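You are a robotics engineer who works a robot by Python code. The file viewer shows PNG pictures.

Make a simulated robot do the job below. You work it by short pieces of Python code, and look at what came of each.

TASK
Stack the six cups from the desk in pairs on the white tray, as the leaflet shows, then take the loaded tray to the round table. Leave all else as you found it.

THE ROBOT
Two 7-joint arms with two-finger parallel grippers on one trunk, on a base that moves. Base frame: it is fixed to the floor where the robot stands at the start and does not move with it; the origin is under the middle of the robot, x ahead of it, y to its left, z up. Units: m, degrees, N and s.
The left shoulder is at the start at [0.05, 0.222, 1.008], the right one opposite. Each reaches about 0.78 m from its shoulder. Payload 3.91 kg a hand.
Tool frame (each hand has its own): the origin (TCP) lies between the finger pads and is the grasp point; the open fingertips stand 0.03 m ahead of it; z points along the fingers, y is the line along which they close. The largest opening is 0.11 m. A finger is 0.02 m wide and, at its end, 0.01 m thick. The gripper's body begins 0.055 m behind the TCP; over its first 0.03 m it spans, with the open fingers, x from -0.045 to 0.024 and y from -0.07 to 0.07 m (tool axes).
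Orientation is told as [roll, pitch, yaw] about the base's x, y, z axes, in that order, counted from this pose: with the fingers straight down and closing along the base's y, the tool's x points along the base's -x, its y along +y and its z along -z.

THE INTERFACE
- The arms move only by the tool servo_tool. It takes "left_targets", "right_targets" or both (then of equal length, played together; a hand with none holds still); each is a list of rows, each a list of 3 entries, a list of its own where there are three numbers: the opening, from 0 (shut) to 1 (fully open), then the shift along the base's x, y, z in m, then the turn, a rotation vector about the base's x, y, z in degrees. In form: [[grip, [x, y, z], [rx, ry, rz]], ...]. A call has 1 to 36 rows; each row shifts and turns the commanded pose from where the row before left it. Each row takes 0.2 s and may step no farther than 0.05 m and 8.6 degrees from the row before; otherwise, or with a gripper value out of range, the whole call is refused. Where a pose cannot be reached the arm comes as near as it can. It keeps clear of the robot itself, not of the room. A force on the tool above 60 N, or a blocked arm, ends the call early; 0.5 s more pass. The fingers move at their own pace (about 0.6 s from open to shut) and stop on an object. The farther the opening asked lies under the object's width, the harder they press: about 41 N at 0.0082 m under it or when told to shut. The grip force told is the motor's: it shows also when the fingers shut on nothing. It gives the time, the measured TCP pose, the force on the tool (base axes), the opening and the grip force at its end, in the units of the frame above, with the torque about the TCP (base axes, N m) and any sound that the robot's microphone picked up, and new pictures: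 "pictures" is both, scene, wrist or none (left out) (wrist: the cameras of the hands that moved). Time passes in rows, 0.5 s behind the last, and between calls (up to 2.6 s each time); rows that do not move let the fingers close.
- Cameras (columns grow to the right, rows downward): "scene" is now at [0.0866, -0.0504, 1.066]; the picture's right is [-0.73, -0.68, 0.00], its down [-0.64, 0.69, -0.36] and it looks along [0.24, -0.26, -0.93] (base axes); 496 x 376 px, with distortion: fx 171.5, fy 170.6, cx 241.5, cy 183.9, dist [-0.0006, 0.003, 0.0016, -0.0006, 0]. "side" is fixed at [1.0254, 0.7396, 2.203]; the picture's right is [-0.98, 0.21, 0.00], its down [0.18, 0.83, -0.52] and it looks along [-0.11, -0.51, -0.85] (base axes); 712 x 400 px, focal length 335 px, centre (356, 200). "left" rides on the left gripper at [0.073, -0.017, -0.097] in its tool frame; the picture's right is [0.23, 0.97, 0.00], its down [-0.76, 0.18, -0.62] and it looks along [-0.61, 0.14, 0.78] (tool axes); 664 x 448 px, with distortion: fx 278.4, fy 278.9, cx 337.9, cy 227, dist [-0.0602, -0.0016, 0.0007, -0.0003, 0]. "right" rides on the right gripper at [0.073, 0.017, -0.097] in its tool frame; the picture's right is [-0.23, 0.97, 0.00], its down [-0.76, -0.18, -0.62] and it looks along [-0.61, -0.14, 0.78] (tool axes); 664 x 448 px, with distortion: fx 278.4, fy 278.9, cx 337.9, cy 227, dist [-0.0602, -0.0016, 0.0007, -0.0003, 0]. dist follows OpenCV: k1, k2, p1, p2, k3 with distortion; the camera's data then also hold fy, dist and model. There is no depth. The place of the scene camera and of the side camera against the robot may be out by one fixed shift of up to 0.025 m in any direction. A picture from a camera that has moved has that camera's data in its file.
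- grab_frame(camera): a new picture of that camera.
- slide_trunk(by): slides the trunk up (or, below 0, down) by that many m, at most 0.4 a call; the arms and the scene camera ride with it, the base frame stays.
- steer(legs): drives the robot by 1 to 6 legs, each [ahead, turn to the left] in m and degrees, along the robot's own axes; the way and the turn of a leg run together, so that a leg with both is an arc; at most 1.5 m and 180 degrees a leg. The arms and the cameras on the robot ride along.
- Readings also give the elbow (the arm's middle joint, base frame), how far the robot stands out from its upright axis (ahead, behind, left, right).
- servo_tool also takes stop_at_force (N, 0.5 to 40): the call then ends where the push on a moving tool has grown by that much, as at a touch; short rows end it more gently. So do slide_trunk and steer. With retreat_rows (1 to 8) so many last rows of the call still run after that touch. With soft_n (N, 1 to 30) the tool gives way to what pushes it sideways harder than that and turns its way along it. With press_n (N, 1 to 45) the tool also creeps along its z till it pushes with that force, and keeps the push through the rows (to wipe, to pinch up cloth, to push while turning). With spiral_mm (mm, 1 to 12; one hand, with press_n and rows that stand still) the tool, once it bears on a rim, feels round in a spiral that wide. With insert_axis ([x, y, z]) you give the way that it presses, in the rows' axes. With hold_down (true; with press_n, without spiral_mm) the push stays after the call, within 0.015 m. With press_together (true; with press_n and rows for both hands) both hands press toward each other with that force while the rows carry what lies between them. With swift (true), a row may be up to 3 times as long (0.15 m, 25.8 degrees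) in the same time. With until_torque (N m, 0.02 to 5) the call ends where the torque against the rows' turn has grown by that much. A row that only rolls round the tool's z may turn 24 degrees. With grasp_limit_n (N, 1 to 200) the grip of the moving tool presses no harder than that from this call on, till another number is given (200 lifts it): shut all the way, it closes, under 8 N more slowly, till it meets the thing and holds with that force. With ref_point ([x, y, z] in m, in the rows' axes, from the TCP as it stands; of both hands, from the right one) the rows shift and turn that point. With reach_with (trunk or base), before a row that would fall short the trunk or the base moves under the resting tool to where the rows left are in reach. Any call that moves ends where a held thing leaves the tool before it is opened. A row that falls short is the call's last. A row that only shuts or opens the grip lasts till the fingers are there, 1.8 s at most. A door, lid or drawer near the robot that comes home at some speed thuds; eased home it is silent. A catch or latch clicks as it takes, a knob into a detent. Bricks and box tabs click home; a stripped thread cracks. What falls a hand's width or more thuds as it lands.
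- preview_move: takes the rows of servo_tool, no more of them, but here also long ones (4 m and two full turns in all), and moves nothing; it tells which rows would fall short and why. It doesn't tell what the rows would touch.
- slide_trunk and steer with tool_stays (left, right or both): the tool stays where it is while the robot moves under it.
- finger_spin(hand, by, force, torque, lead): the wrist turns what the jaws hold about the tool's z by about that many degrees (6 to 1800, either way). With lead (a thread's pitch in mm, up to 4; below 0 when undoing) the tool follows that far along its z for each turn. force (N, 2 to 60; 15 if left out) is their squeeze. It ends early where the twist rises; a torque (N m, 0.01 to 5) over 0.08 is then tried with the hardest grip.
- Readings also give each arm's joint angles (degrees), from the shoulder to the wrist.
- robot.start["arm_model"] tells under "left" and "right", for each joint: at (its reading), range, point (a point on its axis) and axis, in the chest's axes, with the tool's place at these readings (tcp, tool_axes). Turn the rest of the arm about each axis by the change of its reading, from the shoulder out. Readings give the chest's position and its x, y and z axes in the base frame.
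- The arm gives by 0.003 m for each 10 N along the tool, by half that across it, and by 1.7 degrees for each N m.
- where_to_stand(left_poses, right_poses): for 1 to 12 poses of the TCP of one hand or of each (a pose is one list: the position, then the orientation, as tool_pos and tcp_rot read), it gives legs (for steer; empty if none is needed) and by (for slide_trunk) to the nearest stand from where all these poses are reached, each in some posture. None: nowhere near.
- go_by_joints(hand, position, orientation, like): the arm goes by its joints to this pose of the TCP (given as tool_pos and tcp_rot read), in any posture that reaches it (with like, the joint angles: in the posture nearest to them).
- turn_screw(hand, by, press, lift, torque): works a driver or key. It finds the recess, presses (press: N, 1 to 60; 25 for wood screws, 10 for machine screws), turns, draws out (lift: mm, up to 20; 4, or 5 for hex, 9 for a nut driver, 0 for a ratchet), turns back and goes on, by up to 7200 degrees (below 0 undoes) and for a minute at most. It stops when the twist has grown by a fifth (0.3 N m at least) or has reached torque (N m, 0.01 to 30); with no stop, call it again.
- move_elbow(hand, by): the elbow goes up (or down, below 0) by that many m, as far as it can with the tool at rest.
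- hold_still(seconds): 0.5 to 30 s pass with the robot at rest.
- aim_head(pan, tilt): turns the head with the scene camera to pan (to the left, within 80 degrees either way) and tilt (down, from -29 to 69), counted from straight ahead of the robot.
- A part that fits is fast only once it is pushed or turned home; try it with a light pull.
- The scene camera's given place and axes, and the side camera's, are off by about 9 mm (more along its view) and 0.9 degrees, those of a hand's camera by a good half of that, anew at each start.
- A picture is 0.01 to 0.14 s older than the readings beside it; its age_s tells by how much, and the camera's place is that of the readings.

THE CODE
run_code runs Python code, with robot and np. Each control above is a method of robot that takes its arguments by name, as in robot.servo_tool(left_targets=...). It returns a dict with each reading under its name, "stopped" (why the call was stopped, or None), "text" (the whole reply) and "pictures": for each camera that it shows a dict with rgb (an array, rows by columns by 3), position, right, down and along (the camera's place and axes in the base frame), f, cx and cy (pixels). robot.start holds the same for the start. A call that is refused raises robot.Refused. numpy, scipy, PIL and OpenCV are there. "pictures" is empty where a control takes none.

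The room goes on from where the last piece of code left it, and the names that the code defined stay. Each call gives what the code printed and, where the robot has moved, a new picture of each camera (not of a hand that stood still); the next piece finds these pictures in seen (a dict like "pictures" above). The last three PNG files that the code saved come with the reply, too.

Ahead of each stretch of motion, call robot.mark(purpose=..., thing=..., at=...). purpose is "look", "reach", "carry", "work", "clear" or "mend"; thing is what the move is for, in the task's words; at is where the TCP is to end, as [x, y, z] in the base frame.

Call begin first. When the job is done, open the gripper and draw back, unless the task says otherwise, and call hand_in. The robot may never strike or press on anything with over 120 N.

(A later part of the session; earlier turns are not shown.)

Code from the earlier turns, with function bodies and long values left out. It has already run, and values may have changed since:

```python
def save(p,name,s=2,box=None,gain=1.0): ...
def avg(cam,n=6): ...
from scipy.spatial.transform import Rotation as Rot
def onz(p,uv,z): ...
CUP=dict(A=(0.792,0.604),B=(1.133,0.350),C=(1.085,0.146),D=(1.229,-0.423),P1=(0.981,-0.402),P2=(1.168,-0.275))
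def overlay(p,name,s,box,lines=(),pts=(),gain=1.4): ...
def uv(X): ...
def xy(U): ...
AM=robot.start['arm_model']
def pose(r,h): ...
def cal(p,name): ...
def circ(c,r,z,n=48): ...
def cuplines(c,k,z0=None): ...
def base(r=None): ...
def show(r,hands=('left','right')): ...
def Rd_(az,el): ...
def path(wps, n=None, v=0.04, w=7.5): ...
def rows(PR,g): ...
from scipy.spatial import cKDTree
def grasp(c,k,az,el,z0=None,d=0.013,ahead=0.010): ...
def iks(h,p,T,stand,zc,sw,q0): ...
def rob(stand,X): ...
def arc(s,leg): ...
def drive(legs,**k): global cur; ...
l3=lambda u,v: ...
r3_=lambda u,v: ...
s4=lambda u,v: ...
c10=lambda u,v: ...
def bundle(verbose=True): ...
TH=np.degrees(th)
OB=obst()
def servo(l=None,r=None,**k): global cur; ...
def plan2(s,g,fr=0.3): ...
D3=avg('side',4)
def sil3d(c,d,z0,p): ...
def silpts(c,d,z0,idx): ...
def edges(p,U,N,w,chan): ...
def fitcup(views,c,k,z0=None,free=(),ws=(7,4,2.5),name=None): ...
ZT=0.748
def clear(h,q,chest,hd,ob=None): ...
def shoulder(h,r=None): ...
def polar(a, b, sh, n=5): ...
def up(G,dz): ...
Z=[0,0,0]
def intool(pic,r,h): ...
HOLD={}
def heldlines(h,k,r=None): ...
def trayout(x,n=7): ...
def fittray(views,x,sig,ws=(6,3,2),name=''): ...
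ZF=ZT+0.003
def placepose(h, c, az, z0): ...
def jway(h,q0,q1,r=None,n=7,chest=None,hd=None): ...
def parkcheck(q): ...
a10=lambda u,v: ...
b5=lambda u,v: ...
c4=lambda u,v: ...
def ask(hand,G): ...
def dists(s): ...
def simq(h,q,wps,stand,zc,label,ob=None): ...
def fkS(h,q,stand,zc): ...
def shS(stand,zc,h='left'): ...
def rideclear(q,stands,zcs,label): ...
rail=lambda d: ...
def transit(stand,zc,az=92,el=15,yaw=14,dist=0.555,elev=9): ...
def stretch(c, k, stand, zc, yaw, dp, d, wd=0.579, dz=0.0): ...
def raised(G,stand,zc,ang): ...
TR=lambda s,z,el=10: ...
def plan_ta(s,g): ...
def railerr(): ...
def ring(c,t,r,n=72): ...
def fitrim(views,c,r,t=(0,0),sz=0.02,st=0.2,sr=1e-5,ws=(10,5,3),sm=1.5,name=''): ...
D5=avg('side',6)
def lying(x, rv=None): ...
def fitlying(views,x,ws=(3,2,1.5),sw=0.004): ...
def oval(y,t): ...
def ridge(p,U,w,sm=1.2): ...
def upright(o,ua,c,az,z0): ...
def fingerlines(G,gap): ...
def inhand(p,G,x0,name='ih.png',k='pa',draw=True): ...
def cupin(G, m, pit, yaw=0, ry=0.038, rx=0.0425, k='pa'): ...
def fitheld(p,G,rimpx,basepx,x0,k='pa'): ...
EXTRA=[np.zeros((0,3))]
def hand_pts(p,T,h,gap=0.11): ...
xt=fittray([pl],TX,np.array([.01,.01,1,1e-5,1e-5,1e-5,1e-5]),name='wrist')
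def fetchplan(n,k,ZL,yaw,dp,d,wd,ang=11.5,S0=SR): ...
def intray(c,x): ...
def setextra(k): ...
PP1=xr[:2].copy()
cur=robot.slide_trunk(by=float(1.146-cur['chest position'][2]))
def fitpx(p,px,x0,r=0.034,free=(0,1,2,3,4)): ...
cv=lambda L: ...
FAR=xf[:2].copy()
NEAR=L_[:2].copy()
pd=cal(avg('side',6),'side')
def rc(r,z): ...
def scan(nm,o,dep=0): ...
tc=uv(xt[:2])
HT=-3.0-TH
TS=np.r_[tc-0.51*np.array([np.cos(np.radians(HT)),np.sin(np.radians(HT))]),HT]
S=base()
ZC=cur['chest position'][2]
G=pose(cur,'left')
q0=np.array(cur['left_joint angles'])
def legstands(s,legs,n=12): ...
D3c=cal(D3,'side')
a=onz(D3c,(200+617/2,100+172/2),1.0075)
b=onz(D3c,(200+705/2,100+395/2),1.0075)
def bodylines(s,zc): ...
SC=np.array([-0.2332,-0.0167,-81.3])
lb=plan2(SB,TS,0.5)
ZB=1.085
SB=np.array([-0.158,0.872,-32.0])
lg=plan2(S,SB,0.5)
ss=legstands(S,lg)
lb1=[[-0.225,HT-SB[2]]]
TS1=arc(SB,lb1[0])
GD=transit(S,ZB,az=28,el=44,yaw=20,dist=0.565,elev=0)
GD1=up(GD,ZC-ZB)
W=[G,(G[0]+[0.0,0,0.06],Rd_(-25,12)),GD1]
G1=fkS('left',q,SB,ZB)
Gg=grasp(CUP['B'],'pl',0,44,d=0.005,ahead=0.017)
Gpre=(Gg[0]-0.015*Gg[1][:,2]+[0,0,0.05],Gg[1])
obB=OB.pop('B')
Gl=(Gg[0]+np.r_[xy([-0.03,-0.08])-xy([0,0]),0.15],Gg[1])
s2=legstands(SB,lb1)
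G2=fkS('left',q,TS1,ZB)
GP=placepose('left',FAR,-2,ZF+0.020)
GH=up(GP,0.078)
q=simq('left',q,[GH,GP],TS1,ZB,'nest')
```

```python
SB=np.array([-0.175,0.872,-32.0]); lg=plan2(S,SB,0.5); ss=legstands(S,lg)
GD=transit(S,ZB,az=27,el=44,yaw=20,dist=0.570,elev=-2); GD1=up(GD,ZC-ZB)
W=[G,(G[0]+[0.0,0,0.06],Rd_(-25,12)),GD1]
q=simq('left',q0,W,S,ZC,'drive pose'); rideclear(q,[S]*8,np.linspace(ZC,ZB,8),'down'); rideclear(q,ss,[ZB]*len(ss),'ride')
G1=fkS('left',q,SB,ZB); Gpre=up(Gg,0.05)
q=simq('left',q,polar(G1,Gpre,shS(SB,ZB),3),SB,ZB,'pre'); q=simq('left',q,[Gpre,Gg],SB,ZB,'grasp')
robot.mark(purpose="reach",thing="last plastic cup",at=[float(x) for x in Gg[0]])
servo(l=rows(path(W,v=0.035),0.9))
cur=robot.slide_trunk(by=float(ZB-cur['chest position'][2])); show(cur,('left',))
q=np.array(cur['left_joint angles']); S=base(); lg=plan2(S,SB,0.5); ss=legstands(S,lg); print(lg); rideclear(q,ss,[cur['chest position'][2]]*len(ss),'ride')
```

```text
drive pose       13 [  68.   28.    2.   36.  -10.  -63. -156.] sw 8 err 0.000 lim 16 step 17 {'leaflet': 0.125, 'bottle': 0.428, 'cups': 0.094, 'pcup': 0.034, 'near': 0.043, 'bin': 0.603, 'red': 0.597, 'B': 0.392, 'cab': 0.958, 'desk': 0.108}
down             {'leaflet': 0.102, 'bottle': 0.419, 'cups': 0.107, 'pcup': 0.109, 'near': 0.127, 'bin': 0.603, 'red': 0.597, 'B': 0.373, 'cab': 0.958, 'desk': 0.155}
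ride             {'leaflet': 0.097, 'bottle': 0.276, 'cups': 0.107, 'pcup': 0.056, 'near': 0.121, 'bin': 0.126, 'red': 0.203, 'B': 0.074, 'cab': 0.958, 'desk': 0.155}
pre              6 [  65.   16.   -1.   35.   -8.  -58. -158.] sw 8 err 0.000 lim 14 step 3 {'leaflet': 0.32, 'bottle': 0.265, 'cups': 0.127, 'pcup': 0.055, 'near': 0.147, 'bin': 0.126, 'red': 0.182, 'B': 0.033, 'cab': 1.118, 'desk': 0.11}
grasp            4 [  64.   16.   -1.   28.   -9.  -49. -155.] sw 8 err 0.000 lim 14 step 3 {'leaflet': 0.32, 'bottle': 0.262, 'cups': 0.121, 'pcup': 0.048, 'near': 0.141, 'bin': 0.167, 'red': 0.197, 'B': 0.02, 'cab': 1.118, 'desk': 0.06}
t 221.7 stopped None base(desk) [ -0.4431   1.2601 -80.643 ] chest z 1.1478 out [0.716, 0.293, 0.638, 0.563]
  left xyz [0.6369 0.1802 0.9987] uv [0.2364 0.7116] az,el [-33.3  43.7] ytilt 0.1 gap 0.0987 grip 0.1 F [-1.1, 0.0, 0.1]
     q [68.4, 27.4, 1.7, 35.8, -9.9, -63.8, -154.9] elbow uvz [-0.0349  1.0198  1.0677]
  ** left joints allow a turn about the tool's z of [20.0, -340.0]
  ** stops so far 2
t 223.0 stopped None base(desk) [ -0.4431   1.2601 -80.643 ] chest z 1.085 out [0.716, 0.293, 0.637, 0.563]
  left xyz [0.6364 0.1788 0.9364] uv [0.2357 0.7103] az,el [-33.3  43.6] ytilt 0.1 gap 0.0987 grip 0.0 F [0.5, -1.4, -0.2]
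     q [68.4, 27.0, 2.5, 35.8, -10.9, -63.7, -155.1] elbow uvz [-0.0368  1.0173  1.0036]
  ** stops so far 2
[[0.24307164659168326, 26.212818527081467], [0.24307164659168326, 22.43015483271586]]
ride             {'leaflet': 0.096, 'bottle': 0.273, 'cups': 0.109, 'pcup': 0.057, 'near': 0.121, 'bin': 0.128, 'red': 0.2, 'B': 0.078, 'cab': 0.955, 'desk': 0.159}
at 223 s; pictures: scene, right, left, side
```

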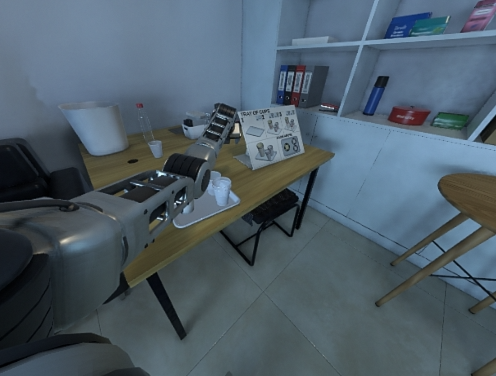

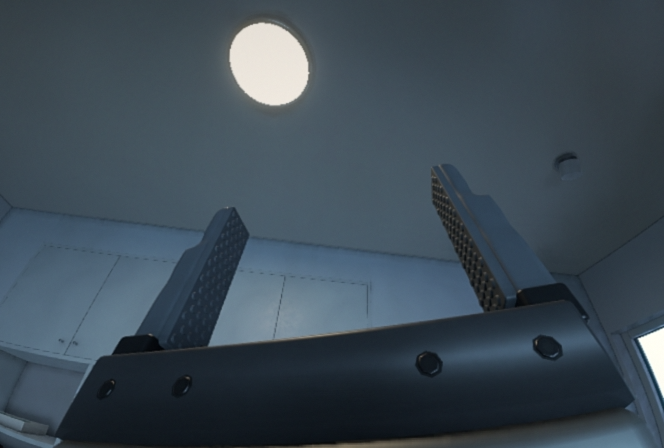

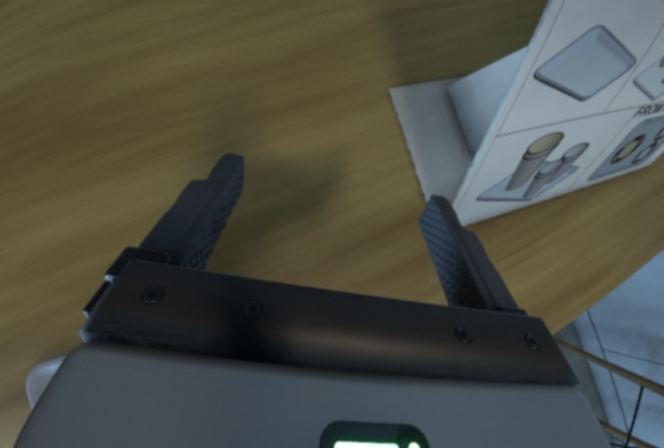

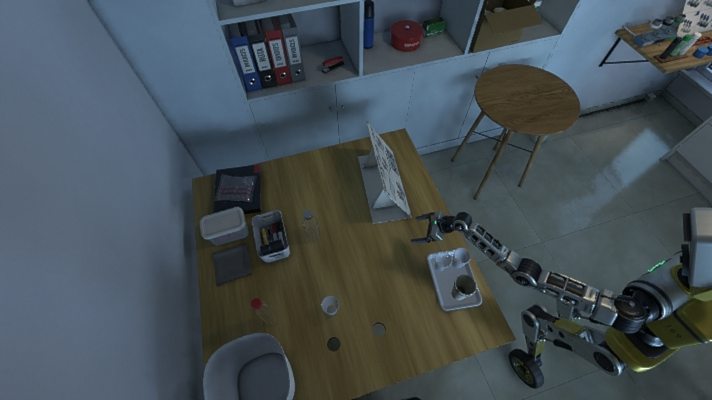

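```python
drive(lg)
S=base(); ZC=cur['chest position'][2]; G=pose(cur,'left'); q0=np.array(cur['left_joint angles'])
pl=cal(avg('left',5),'left'); ps=cal(avg('scene',5),'scene')
overlay(pl,'o.png',2,(0,0,664,448),lines=cuplines(CUP['B'],'pl'))
overlay(ps,'o2.png',3,(0,0,496,376),lines=cuplines(CUP['B'],'pl')+[trayout(xt)])
```

```text
t 226.6 stopped None base(desk) [ -0.1697   0.8709 -31.443 ] chest z 1.0836 out [0.716, 0.293, 0.637, 0.563]
  left xyz [1.0603 0.5271 0.9356] uv [0.6908 1.0168] az,el [15.3 44. ] ytilt 0.1 gap 0.0987 grip 0.1 F [-0.6, 0.5, -0.3]
     q [68.5, 27.1, 2.4, 35.6, -10.7, -63.8, -155.1] elbow uvz [0.2789 1.0158 1.0059]
  right xyz [ 0.1004 -0.1151  1.5667] uv [-0.3257  0.4686] az,el [-36.6 -76.9] ytilt 5.7 gap 0.0974 grip 0.1 F [-0.1, -0.5, -0.2]
     q [81.5, 114.3, -5.7, 112.6, -3.0, -21.7, -93.4] elbow uvz [-0.4866  0.4862  1.1238]
  ** stops so far 2
at 227 s; pictures: scene, right, left, side, o.png, o2.png
```

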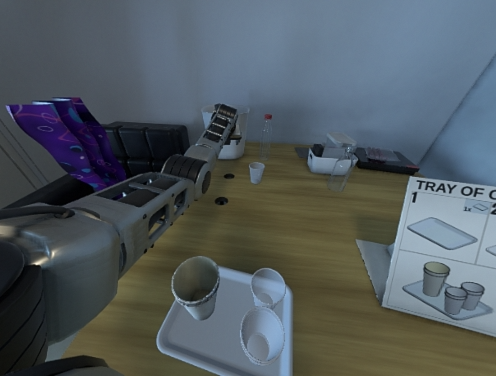

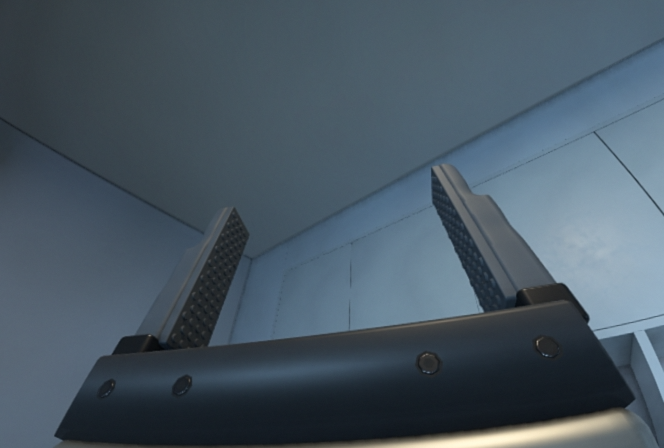

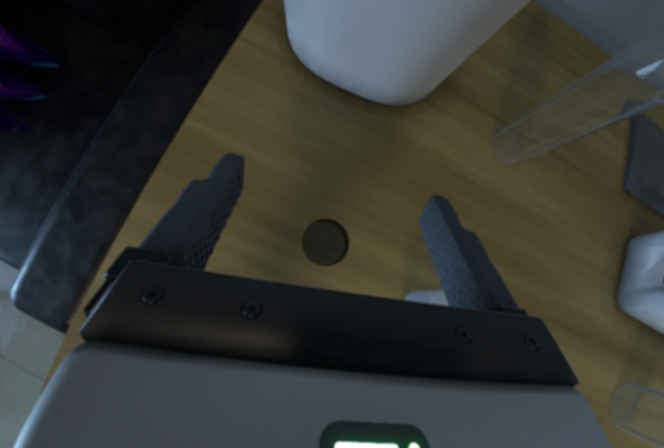

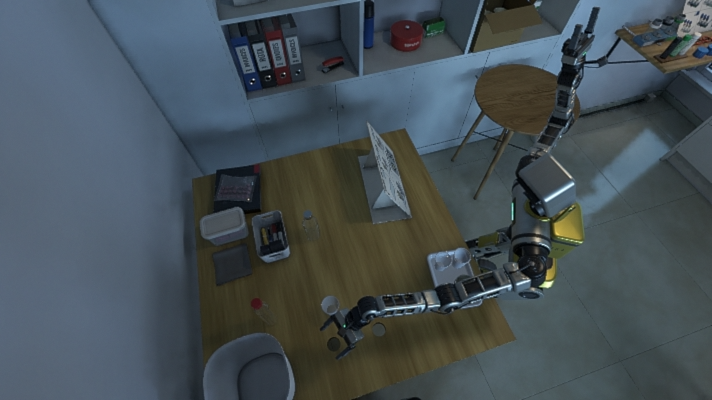

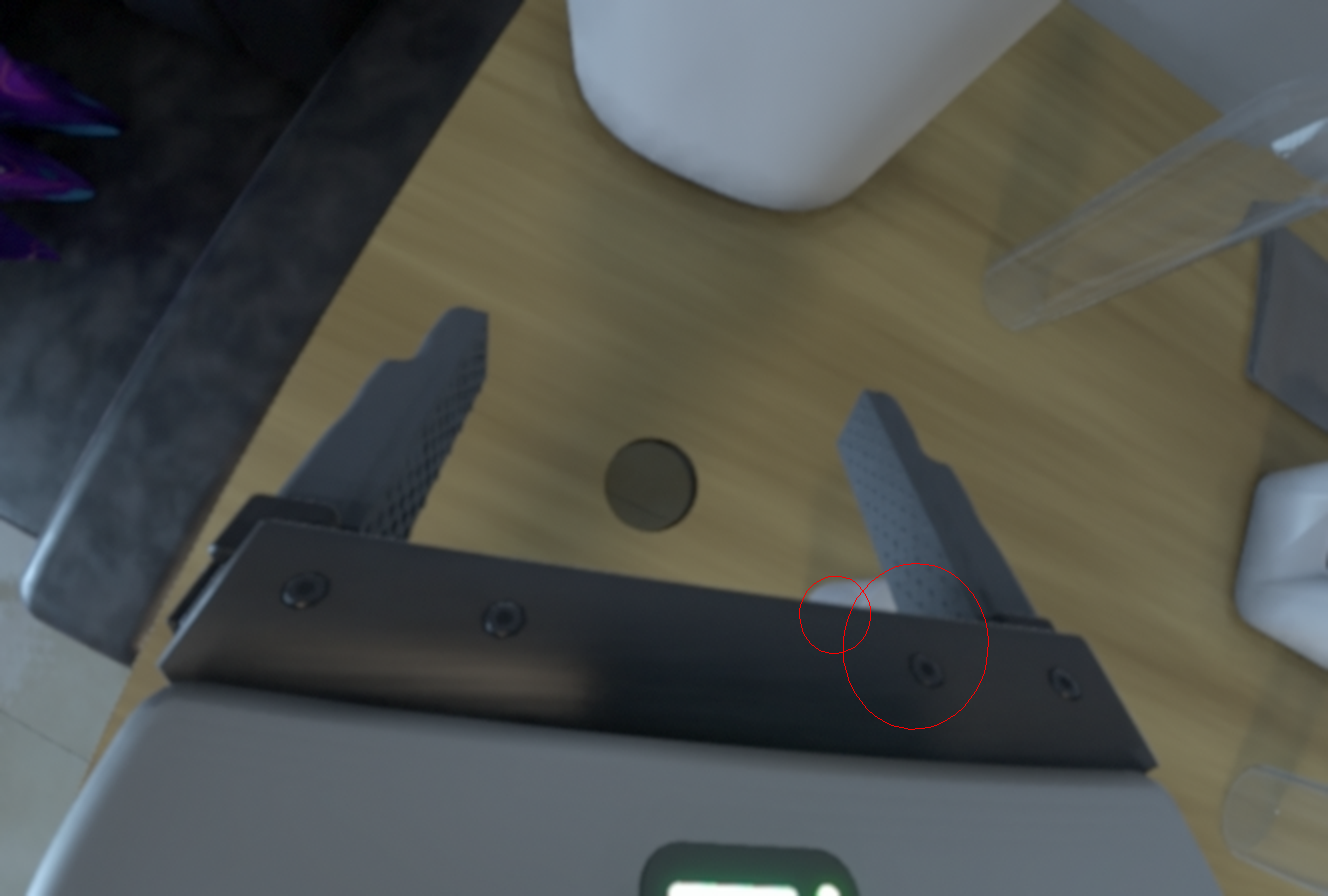

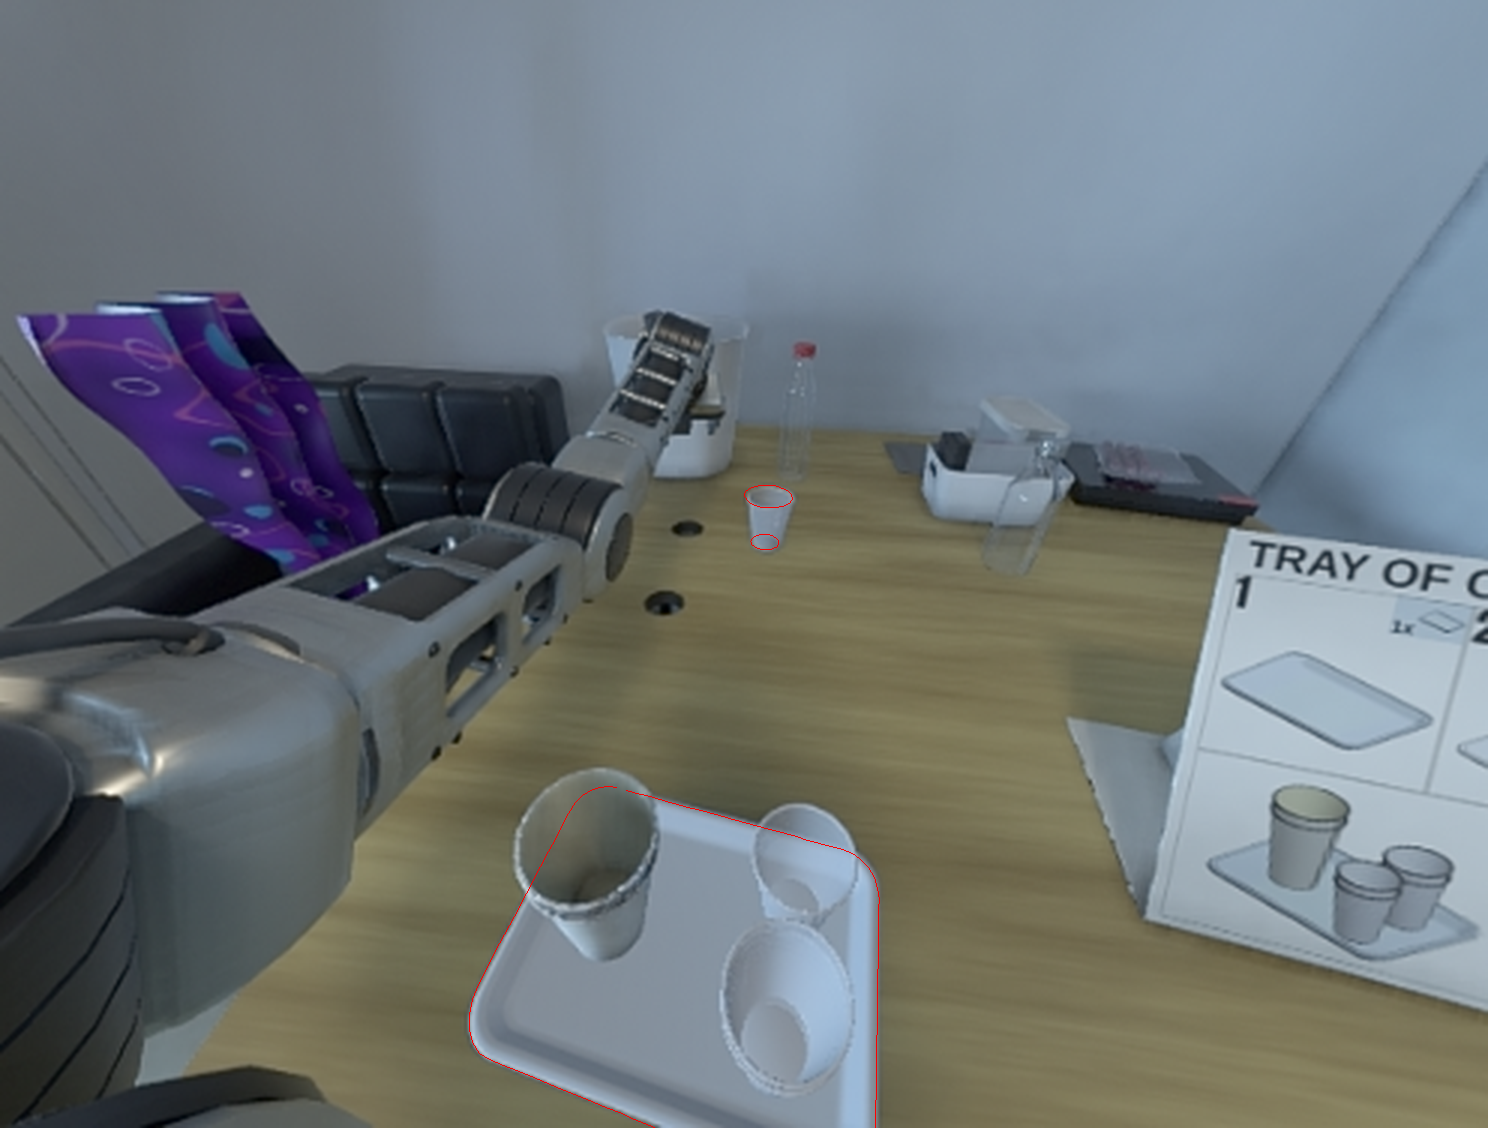

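```python
PS_close=ps
Gg=grasp(CUP['B'],'pl',0,44,d=0.005,ahead=0.017); Gpre=up(Gg,0.035)
W=polar(G,up(Gg,0.055),shS(S,ZC),3)+[Gpre]
q=simq('left',q0,W,S,ZC,'pre'); simq('left',q,[Gpre,Gg],S,ZC,'grasp')
servo(l=rows(path(W,v=0.03),0.9))
pl=cal(avg('left',5),'left'); G=pose(cur,'left')
xr=fitrim([pl],np.r_[CUP['B'],ZT+0.083],0.034,sz=0.002,st=0.01,name='B'); print(xr[:2]-CUP['B'],Gpre[0]-G[0])
overlay(pl,'o.png',3,(180,100,520,340),lines=[circ(xr,0.034,xr[2]),circ(xr,0.0222,ZT)])
```

```text
pre              7 [  63.   16.   -1.   37.   -9.  -57. -158.] sw 8 err 0.000 lim 14 step 3 {'leaflet': 0.321, 'bottle': 0.264, 'cups': 0.12, 'pcup': 0.045, 'near': 0.141, 'bin': 0.121, 'red': 0.179, 'B': 0.024, 'cab': 1.118, 'desk': 0.095}
grasp            3 [  62.   15.   -1.   32.   -9.  -51. -156.] sw 8 err 0.000 lim 14 step 3 {'leaflet': 0.321, 'bottle': 0.262, 'cups': 0.116, 'pcup': 0.04, 'near': 0.137, 'bin': 0.167, 'red': 0.197, 'B': 0.02, 'cab': 1.118, 'desk': 0.06}
t 228.6 stopped None base(desk) [ -0.1693   0.8706 -31.443 ] chest z 1.0836 out [0.762, 0.293, 0.507, 0.563]
  left xyz [1.0472 0.381  0.8725] uv [0.6639 0.8726] az,el [ 0.4 43.9] ytilt -0.3 gap 0.0987 grip 0.0 F [0.6, 0.0, 0.5]
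     q [61.7, 16.6, -2.2, 39.0, -7.2, -58.2, -156.7] elbow uvz [0.2606 0.9667 0.966 ]
  ** left joints allow a turn about the tool's z of [20.0, -350.0]
  ** stops so far 2
rim B c [1.0554 0.3811 0.8321] uv [0.672  0.8719] tilt deg [-0.1 -0.1] r 0.0340 med 0.20 [72]
[-0.0051 -0.0017] [0.0011 0.0006 0.0003]
at 229 s; pictures: scene, left, side, o.png
```

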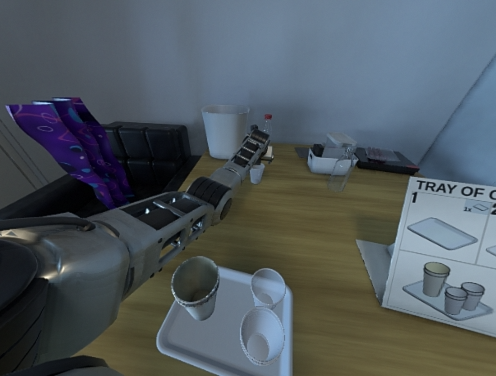

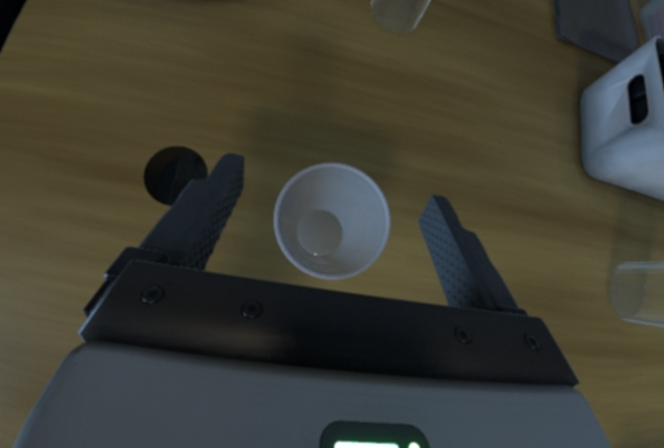

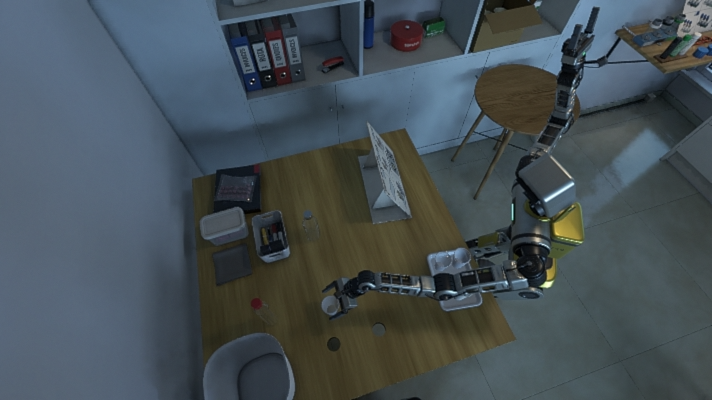

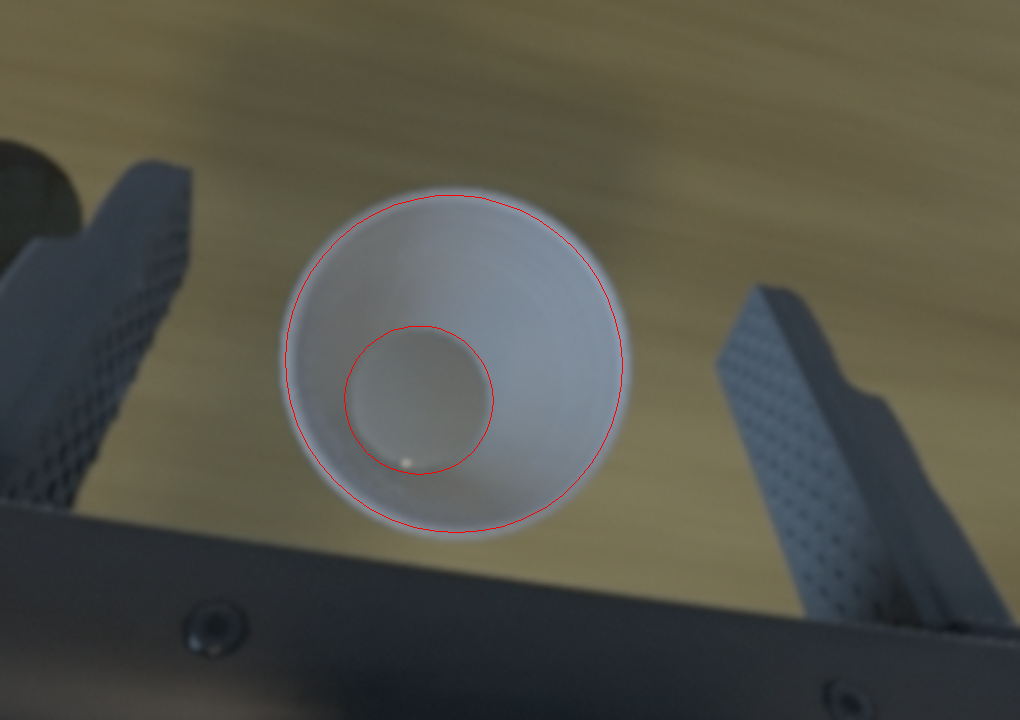

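```python
CUP['B']=xr[:2].copy(); Gg=grasp(CUP['B'],'pl',0,44,z0=ZT+0.0005,d=0.004,ahead=0.018)
robot.mark(purpose="reach",thing="last plastic cup",at=[float(x) for x in Gg[0]])
servo(l=rows(path([G,Gg],v=0.018),0.9)+[[0.0,Z,Z]]*5,grasp_limit_n=2)
pl=cal(avg('left',4),'left'); G=pose(cur,'left'); overlay(pl,'o.png',3,(180,100,520,340),lines=[circ(xr[:2],0.034,xr[2]),circ(xr,0.0222,ZT)])
HOLD['left']=(G[1].T@(np.r_[xr[:2],ZT]-G[0])*[1,0,1],G[1].T@np.array([0,0,1.])); print(HOLD['left'],G[1].T@(xr[:3]-G[0]))
```

```text
t 233.1 stopped None base(desk) [ -0.1693   0.8706 -31.443 ] chest z 1.0836 out [0.75, 0.293, 0.489, 0.563]
  left xyz [1.0424 0.38   0.8406] uv [0.659  0.8721] az,el [-0.3 43.9] ytilt 0.3 gap 0.0656 grip 1.0 F [-1.1, -0.1, 0.9]
     q [58.8, 16.3, -2.4, 38.0, -7.2, -54.6, -154.9] elbow uvz [0.2497 0.9693 0.9519]
  ** left_mean force [-0.15, 0.19, 0.07]
  ** right_mean force [0.15, 0.18, 0.0]
  ** left joints allow a turn about the tool's z of [20.0, -350.0]
  ** stops so far 2
(array([-0.0577, -0.    ,  0.0736]), array([ 0.7206,  0.0061, -0.6934])) [0.0029 0.0001 0.0153]
at 233 s; pictures: scene, left, side, o.png
```

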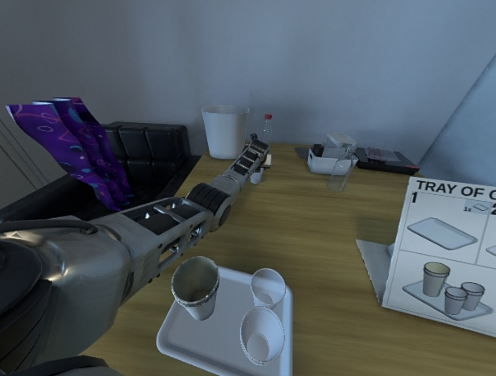

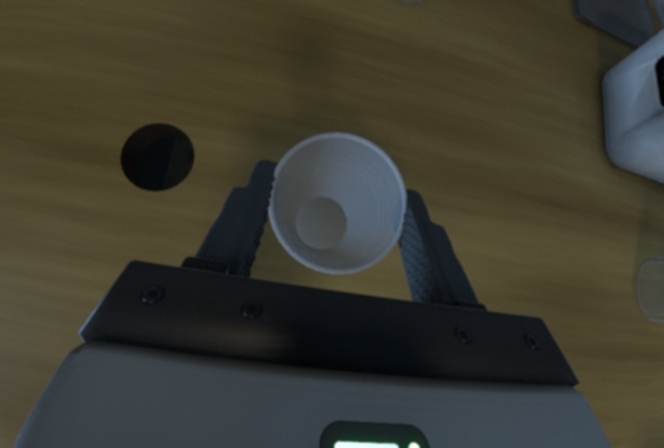

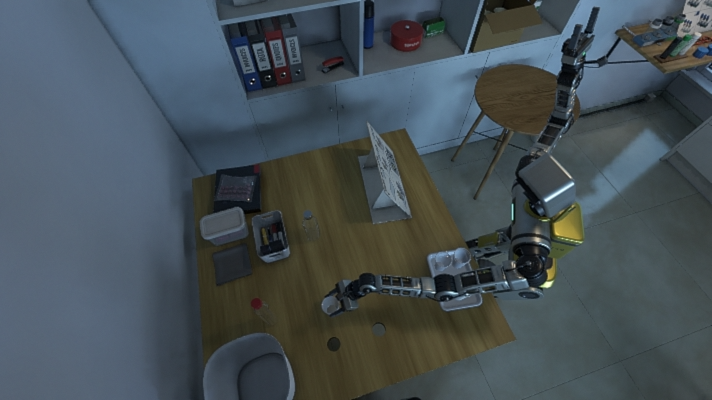

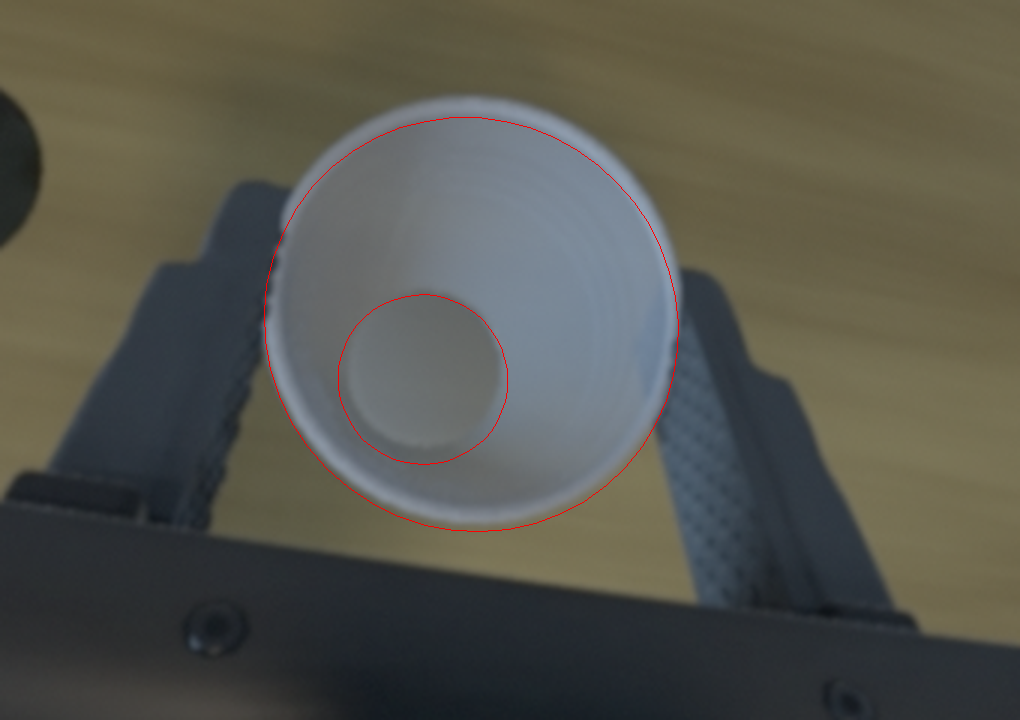

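```python
def traygrasp(x,h,tilt=45,cam=-1,along=0.122,ztip=0.757,fx=0.0,back=0.0,lean=0):
    a=np.radians(x[2]); f=np.array([np.cos(a),np.sin(a),0]); l=np.array([-np.sin(a),np.cos(a),0])*(1 if h=='left' else -1); t=np.radians(tilt)
    z=-l*np.sin(t)-np.array([0,0,np.cos(t)]); xx=cam*f; y=np.cross(z,xx); T=np.c_[xx,y,z]
    T=Rot.from_rotvec(y*np.radians(lean)*cam).as_matrix()@T
    return np.r_[x[:2],ztip]+along*l+fx*f-(0.03+back)*T[:,2],T
qR=np.array(cur['right_joint angles']); print(AM['right']['range'])
ZC=cur['chest position'][2]
for dist in (0.42,0.50):
  st_=np.r_[tc-dist*np.array([np.cos(np.radians(HT)),np.sin(np.radians(HT))]),HT]
  for h in ('left','right'):
    for cam in (-1,1):
        Gt_=traygrasp(xt,h,cam=cam)
        for sw in (0,30,60):
            best=None
            for j5,j6,j7 in ((60,-80,0),(-60,-80,0),(60,80,0),(-60,80,0),(60,-80,150),(-60,-80,-150),(60,-80,-150),(-60,-80,150),(120,80,100),(-120,80,-100)):
                q,e=iks(h,*Gt_,st_,ZC,sw,np.array([30 if h=='left' else -30,20,0,70,j5,j6,j7.__float__()]))
                q=(q+180)%360-180; rg=np.array(AM[h]['range']); mg=np.minimum(q-rg[:,0],rg[:,1]-q).min()
                if e<2e-3 and (best is None or mg>best[1]): best=(q,mg)
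            if best: print(dist,h,cam,'sw',sw,np.round(best[0]),'margin %.0f'%best[1])
```

```text
[[-66.0, 170.0], [-23.0, 147.0], [-147.0, 147.0], [2.0, 144.0], [-164.0, 164.0], [-115.0, 115.0], [-172.0, 172.0]]
0.42 left -1 sw 0 [  17.    3.    8.   98. -130.  114. -167.] margin 1
0.42 left -1 sw 30 [ 18.  25. -12.  98.  72. -94.  25.] margin 21
0.42 left -1 sw 60 [ 30.  45. -39.  98.  91. -71.  28.] margin 44
0.42 left 1 sw 0 [  17.    3.    8.   98. -130.  114.   13.] margin 1
0.42 left 1 sw 30 [  18.   25.  -12.   98. -108.   94.   25.] margin 21
0.42 left 1 sw 60 [ 30.  45. -39.  98. -89.  71.  28.] margin 44
0.42 right -1 sw 0 [  17.    2.    8.   99.   50. -114.   14.] margin 1
0.42 right -1 sw 30 [ 17.  25. -12.  99.  72. -93.  25.] margin 22
0.42 right -1 sw 60 [ 29.  45. -39.  99.  91. -71.  29.] margin 44
0.42 right 1 sw 0 [  17.    2.    8.   99.   50. -114. -166.] margin 1
0.42 right 1 sw 30 [  17.   25.  -12.   99. -108.   93.   25.] margin 22
0.42 right 1 sw 60 [ 29.  45. -39.  99. -89.  71.  29.] margin 44
0.5 left -1 sw 0 [  32.    4.    6.   76.   47. -108.    8.] margin 7
0.5 left -1 sw 30 [ 34.  22. -19.  76.  73. -92.  18.] margin 23
0.5 left -1 sw 60 [ 45.  37. -48.  76.  96. -73.  19.] margin 42
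0.5 left 1 sw 0 [  32.    4.    6.   76. -133.  108.    8.] margin 7
0.5 left 1 sw 30 [  34.   22.  -19.   76. -107.   92.   18.] margin 23
0.5 left 1 sw 60 [ 45.  37. -48.  76. -84.  73.  19.] margin 42
0.5 right -1 sw 0 [  31.    4.    6.   77.   47. -108.    9.] margin 7
0.5 right -1 sw 30 [ 33.  22. -18.  77.  73. -91.  18.] margin 24
0.5 right -1 sw 60 [ 45.  37. -48.  77.  96. -73.  20.] margin 42
0.5 right 1 sw 0 [  31.    4.    6.   77. -133.  108.    9.] margin 7
0.5 right 1 sw 30 [  33.   22.  -18.   77. -107.   91.   18.] margin 24
0.5 right 1 sw 60 [ 45.  37. -48.  77. -84.  73.  20.] margin 42
at 233 s; pictures: none, as the robot has not moved
```

```python
OB.pop('B',None); setextra('pl'); S=base(); q0=np.array(cur['left_joint angles'])
Gl=(G[0]+np.r_[xy([-0.022,-0.09])-xy([0,0]),0.155],G[1]); W=[G,up(G,0.05),Gl]
q=simq('left',q0,W,S,ZC,'lift'); lb1=[[-0.212,float(HT-S[2])]]; TS1=arc(S,lb1[0]); s2=legstands(S,lb1); rideclear(q,s2,[ZC]*len(s2),'back'); print(TS1)
GP=placepose('left',FAR,-2,ZF+0.020)
robot.mark(purpose="carry",thing="last plastic cup",at=[float(x) for x in GP[0]])
servo(l=rows(path(W,v=0.028),0.0))
q=np.array(cur['left_joint angles']); rideclear(q,s2,[ZC]*len(s2),'back'); assert cur['stopped'] is None and cur['left_finger_gap']>0.055
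drive(lb1)
pl=cal(avg('left',5),'left'); ps=cal(avg('scene',6),'scene'); G=pose(cur,'left')
overlay(pl,'o.png',3,(180,100,520,340),lines=heldlines('left','pl'))
xs=fittray([ps],xt,np.array([.02,.02,3,1e-5,1e-5,1e-5,1e-5]),name='scene')
overlay(ps,'o2.png',5,(260,170,440,320),lines=[trayout(xs),circ(FAR,0.034,0.834),circ(NEAR,0.034,0.85),circ(PP1,0.0412,0.877)])
```

```text
lift             7 [  77.    8.   -7.   35.  -12.  -71. -151.] sw 9 err 0.000 lim 14 step 4 {'leaflet': 0.25, 'bottle': 0.189, 'cups': 0.111, 'pcup': 0.029, 'near': 0.132, 'bin': 0.173, 'red': 0.188, 'cab': 1.027, 'desk': 0.0}
back             {'leaflet': 0.25, 'bottle': 0.189, 'cups': 0.153, 'pcup': 0.091, 'near': 0.164, 'bin': 0.226, 'red': 0.21, 'cab': 1.027, 'desk': 0.153}
[-0.3672  0.9425 -8.443 ]
t 235.3 stopped None base(desk) [ -0.1693   0.8706 -31.443 ] chest z 1.0833 out [0.779, 0.293, 0.401, 0.563]
  left xyz [1.0281 0.2889 0.9966] uv [0.6361 0.7827] az,el [-0.2 43.9] ytilt 0.3 gap 0.0656 grip 0.7 F [-0.4, 0.4, -0.7]
     q [77.0, 8.0, -6.8, 35.4, -12.5, -71.2, -151.4] elbow uvz [0.2577 0.9122 1.0357]
  ** left joints allow a turn about the tool's z of [20.0, -340.0]
  ** stops so far 2
back             {'leaflet': 0.254, 'bottle': 0.194, 'cups': 0.152, 'pcup': 0.089, 'near': 0.164, 'bin': 0.224, 'red': 0.208, 'cab': 1.031, 'desk': 0.152}
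t 237.2 stopped None base(desk) [-0.3633  0.9418 -8.743 ] chest z 1.0836 out [0.778, 0.293, 0.401, 0.563]
  left xyz [0.7671 0.6632 0.9971] uv [0.4118 1.1801] az,el [23.1 43.9] ytilt 0.3 gap 0.0656 grip 0.8 F [-0.6, -0.5, 0.0]
     q [77.0, 8.0, -6.8, 35.5, -12.4, -71.2, -151.5] elbow uvz [0.0145 1.1516 1.0355]
  right xyz [ 0.0758 -0.0751  1.5676] uv [-0.3464  0.5107] az,el [-13.3 -76.9] ytilt 5.7 gap 0.0974 grip 0.1 F [-0.3, 0.4, 0.2]
     q [81.2, 114.3, -5.5, 112.6, -3.0, -21.8, -93.4] elbow uvz [-0.5004  0.4645  1.1248]
  ** stops so far 2
tray scene [ 0.5141  0.3598 -2.8363  0.0908  0.1295  0.0295  0.7628] med px 0.24 [86]
at 237 s; pictures: scene, right, left, side, o.png, o2.png
```

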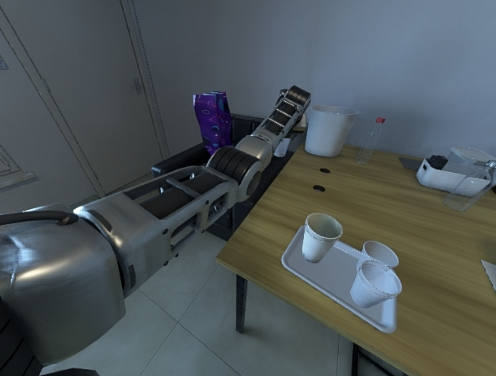

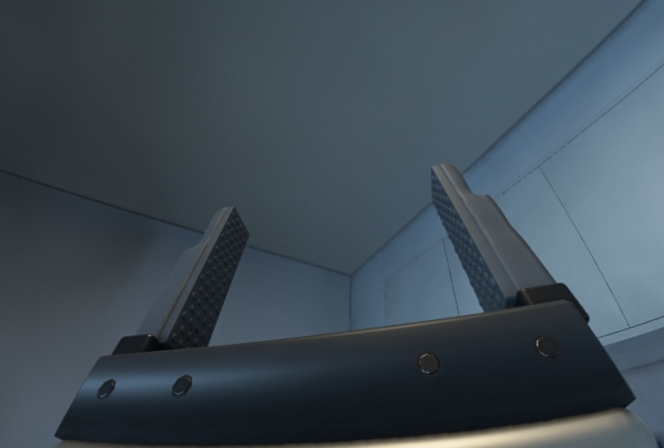

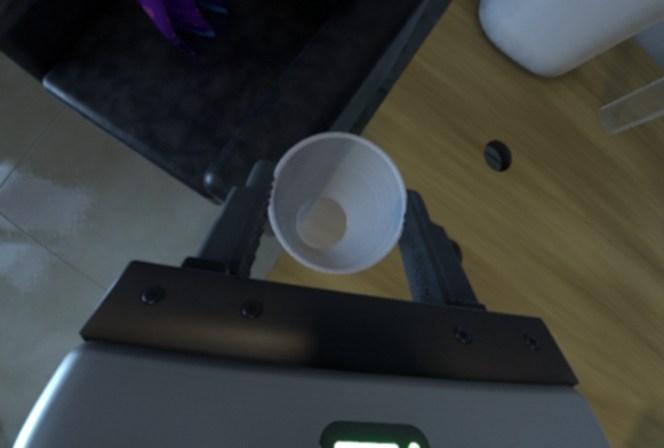

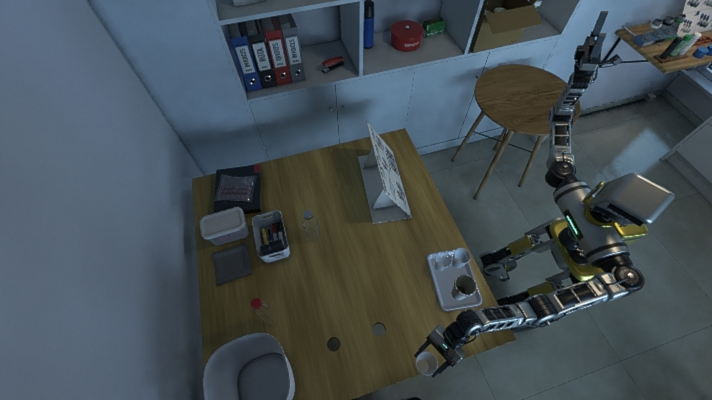

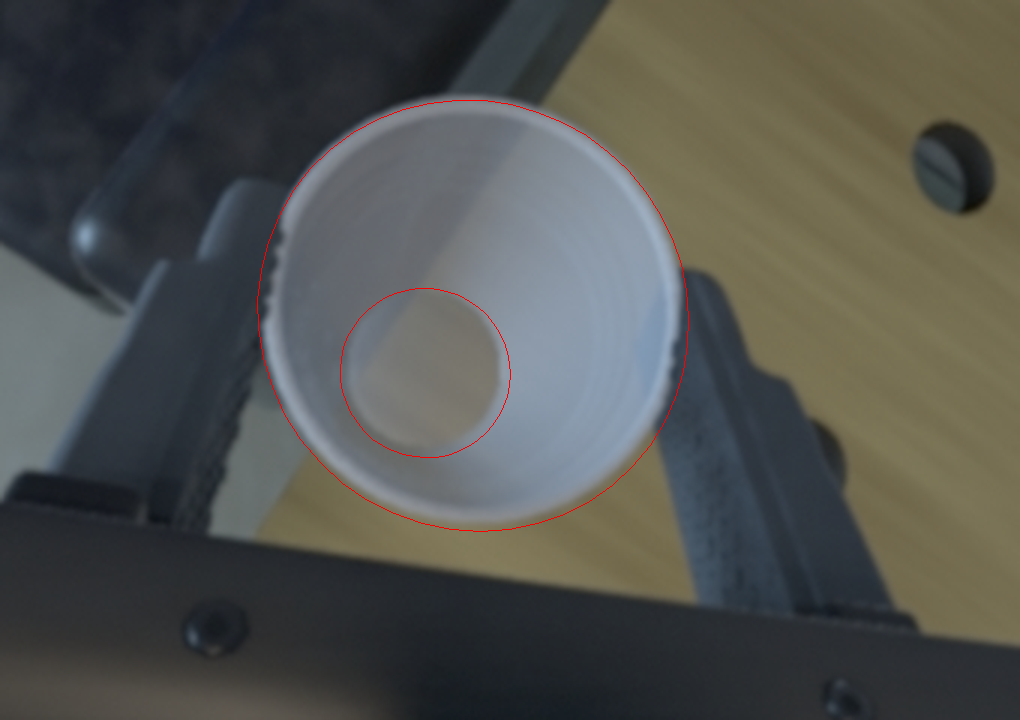

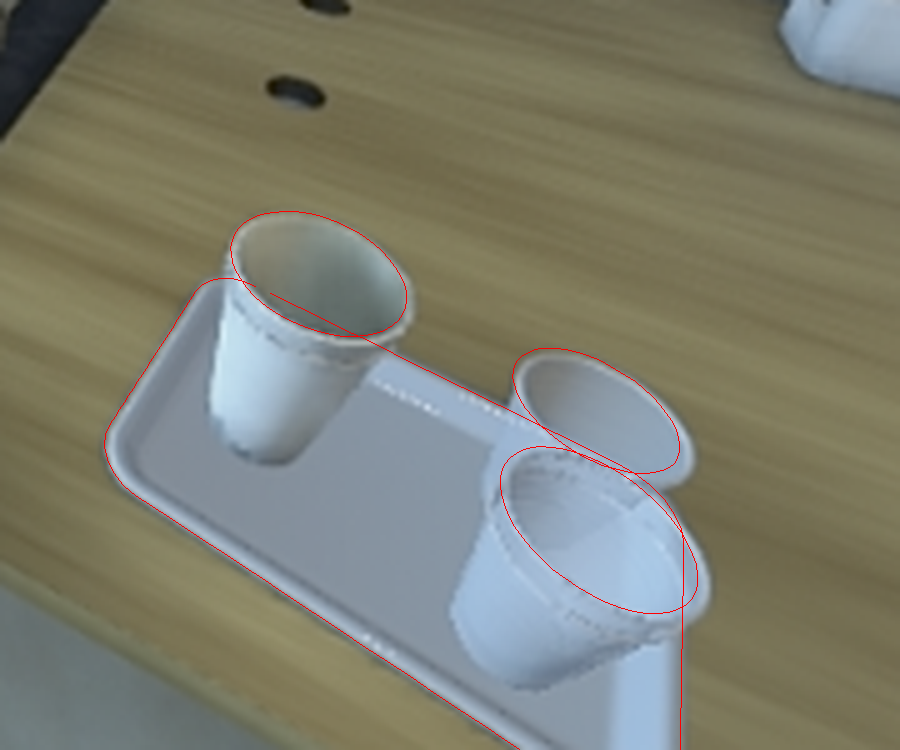

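```python
S=base(); ZC=cur['chest position'][2]; q0=np.array(cur['left_joint angles'])
HOLD['left']=(HOLD['left'][0]+np.array([0.0007,0,0.0007]),HOLD['left'][1]); setextra('pl')
tg=FAR+[-0.0015,0]
GP=placepose('left',tg,-2,ZF+0.020); GH=up(GP,0.076); W=polar(G,up(GH,0.05),shS(S,ZC),4)+[GH]; PR=path(W,v=0.035)
q=simq('left',q0,W,S,ZC,'hover'); simq('left',q,[GH,GP],S,ZC,'nest')
for k in ('pcup','near'):
    tr=cKDTree(OB[k]); print(k,np.round([tr.query(hand_pts(p,R.as_matrix(),'left',0.066))[0].min() for p,R in zip(*PR)],3))
tx=robot.preview_move(left_targets=rows(path(W+[GP]),0.0))['text']; print(tx[:400]); assert 'every row' in tx
servo(l=rows(PR,0.0))
G=pose(cur,'left'); print('miss',GH[0]-G[0],np.degrees(Rot.from_matrix(GH[1]@G[1].T).as_rotvec()))
pl=cal(avg('left',8),'left'); overlay(pl,'o.png',4,(200,100,460,320),lines=[circ(FAR,0.034,0.834)],gain=1.0); save(pl,'l.png',2,gain=1.2)
ps=cal(avg('scene',6),'scene'); overlay(ps,'o2.png',5,(260,150,460,320),lines=heldlines('left','pl')+[circ(FAR,0.034,0.834)])
```

```text
hover            16 [  40.  -19.  -35.   93.  -23. -101. -143.] sw 10 err 0.000 lim 2 step 6 {'leaflet': 0.229, 'bottle': 0.485, 'cups': 0.018, 'pcup': 0.044, 'near': 0.024, 'bin': 0.38, 'red': 0.504, 'cab': 1.08, 'desk': 0.097}
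nest             4 [  32.  -15.  -38.   91.  -24.  -91. -138.] sw 9 err 0.000 lim 4 step 3 {'leaflet': 0.212, 'bottle': 0.526, 'cups': 0.006, 'pcup': 0.024, 'near': 0.012, 'bin': 0.668, 'red': 0.689, 'cab': 1.08, 'desk': 0.021}
pcup [0.242 0.235 0.224 0.207 0.191 0.174 0.158 0.141 0.12  0.1   0.083 0.07  0.062 0.067 0.075 0.074 0.069 0.059]
near [0.358 0.35  0.334 0.31  0.287 0.266 0.246 0.226 0.205 0.187 0.163 0.133 0.096 0.068 0.054 0.045 0.027 0.024]
every row is in reach
t 241.4 stopped None base(desk) [-0.3657  0.9449 -8.343 ] chest z 1.0835 out [0.56, 0.293, 0.293, 0.563]
  left xyz [0.5421 0.2938 0.9397] uv [0.1528 0.8337] az,el [-2.  43.7] ytilt 0.2 gap 0.0656 grip 1.6 F [0.2, 0.2, 0.0]
     q [46.0, -12.1, -42.8, 92.4, -12.6, -103.6, -134.2] elbow uvz [-0.08    1.0463  0.8972]
  ** left joints allow a turn about the tool's z of [100.0, -40.0]
  ** stops so far 2
miss [-0.0007 -0.0002 -0.0001] [-0.1515  0.1902 -0.2411]
at 241 s; pictures: scene, left, side, o.png, l.png, o2.png
```

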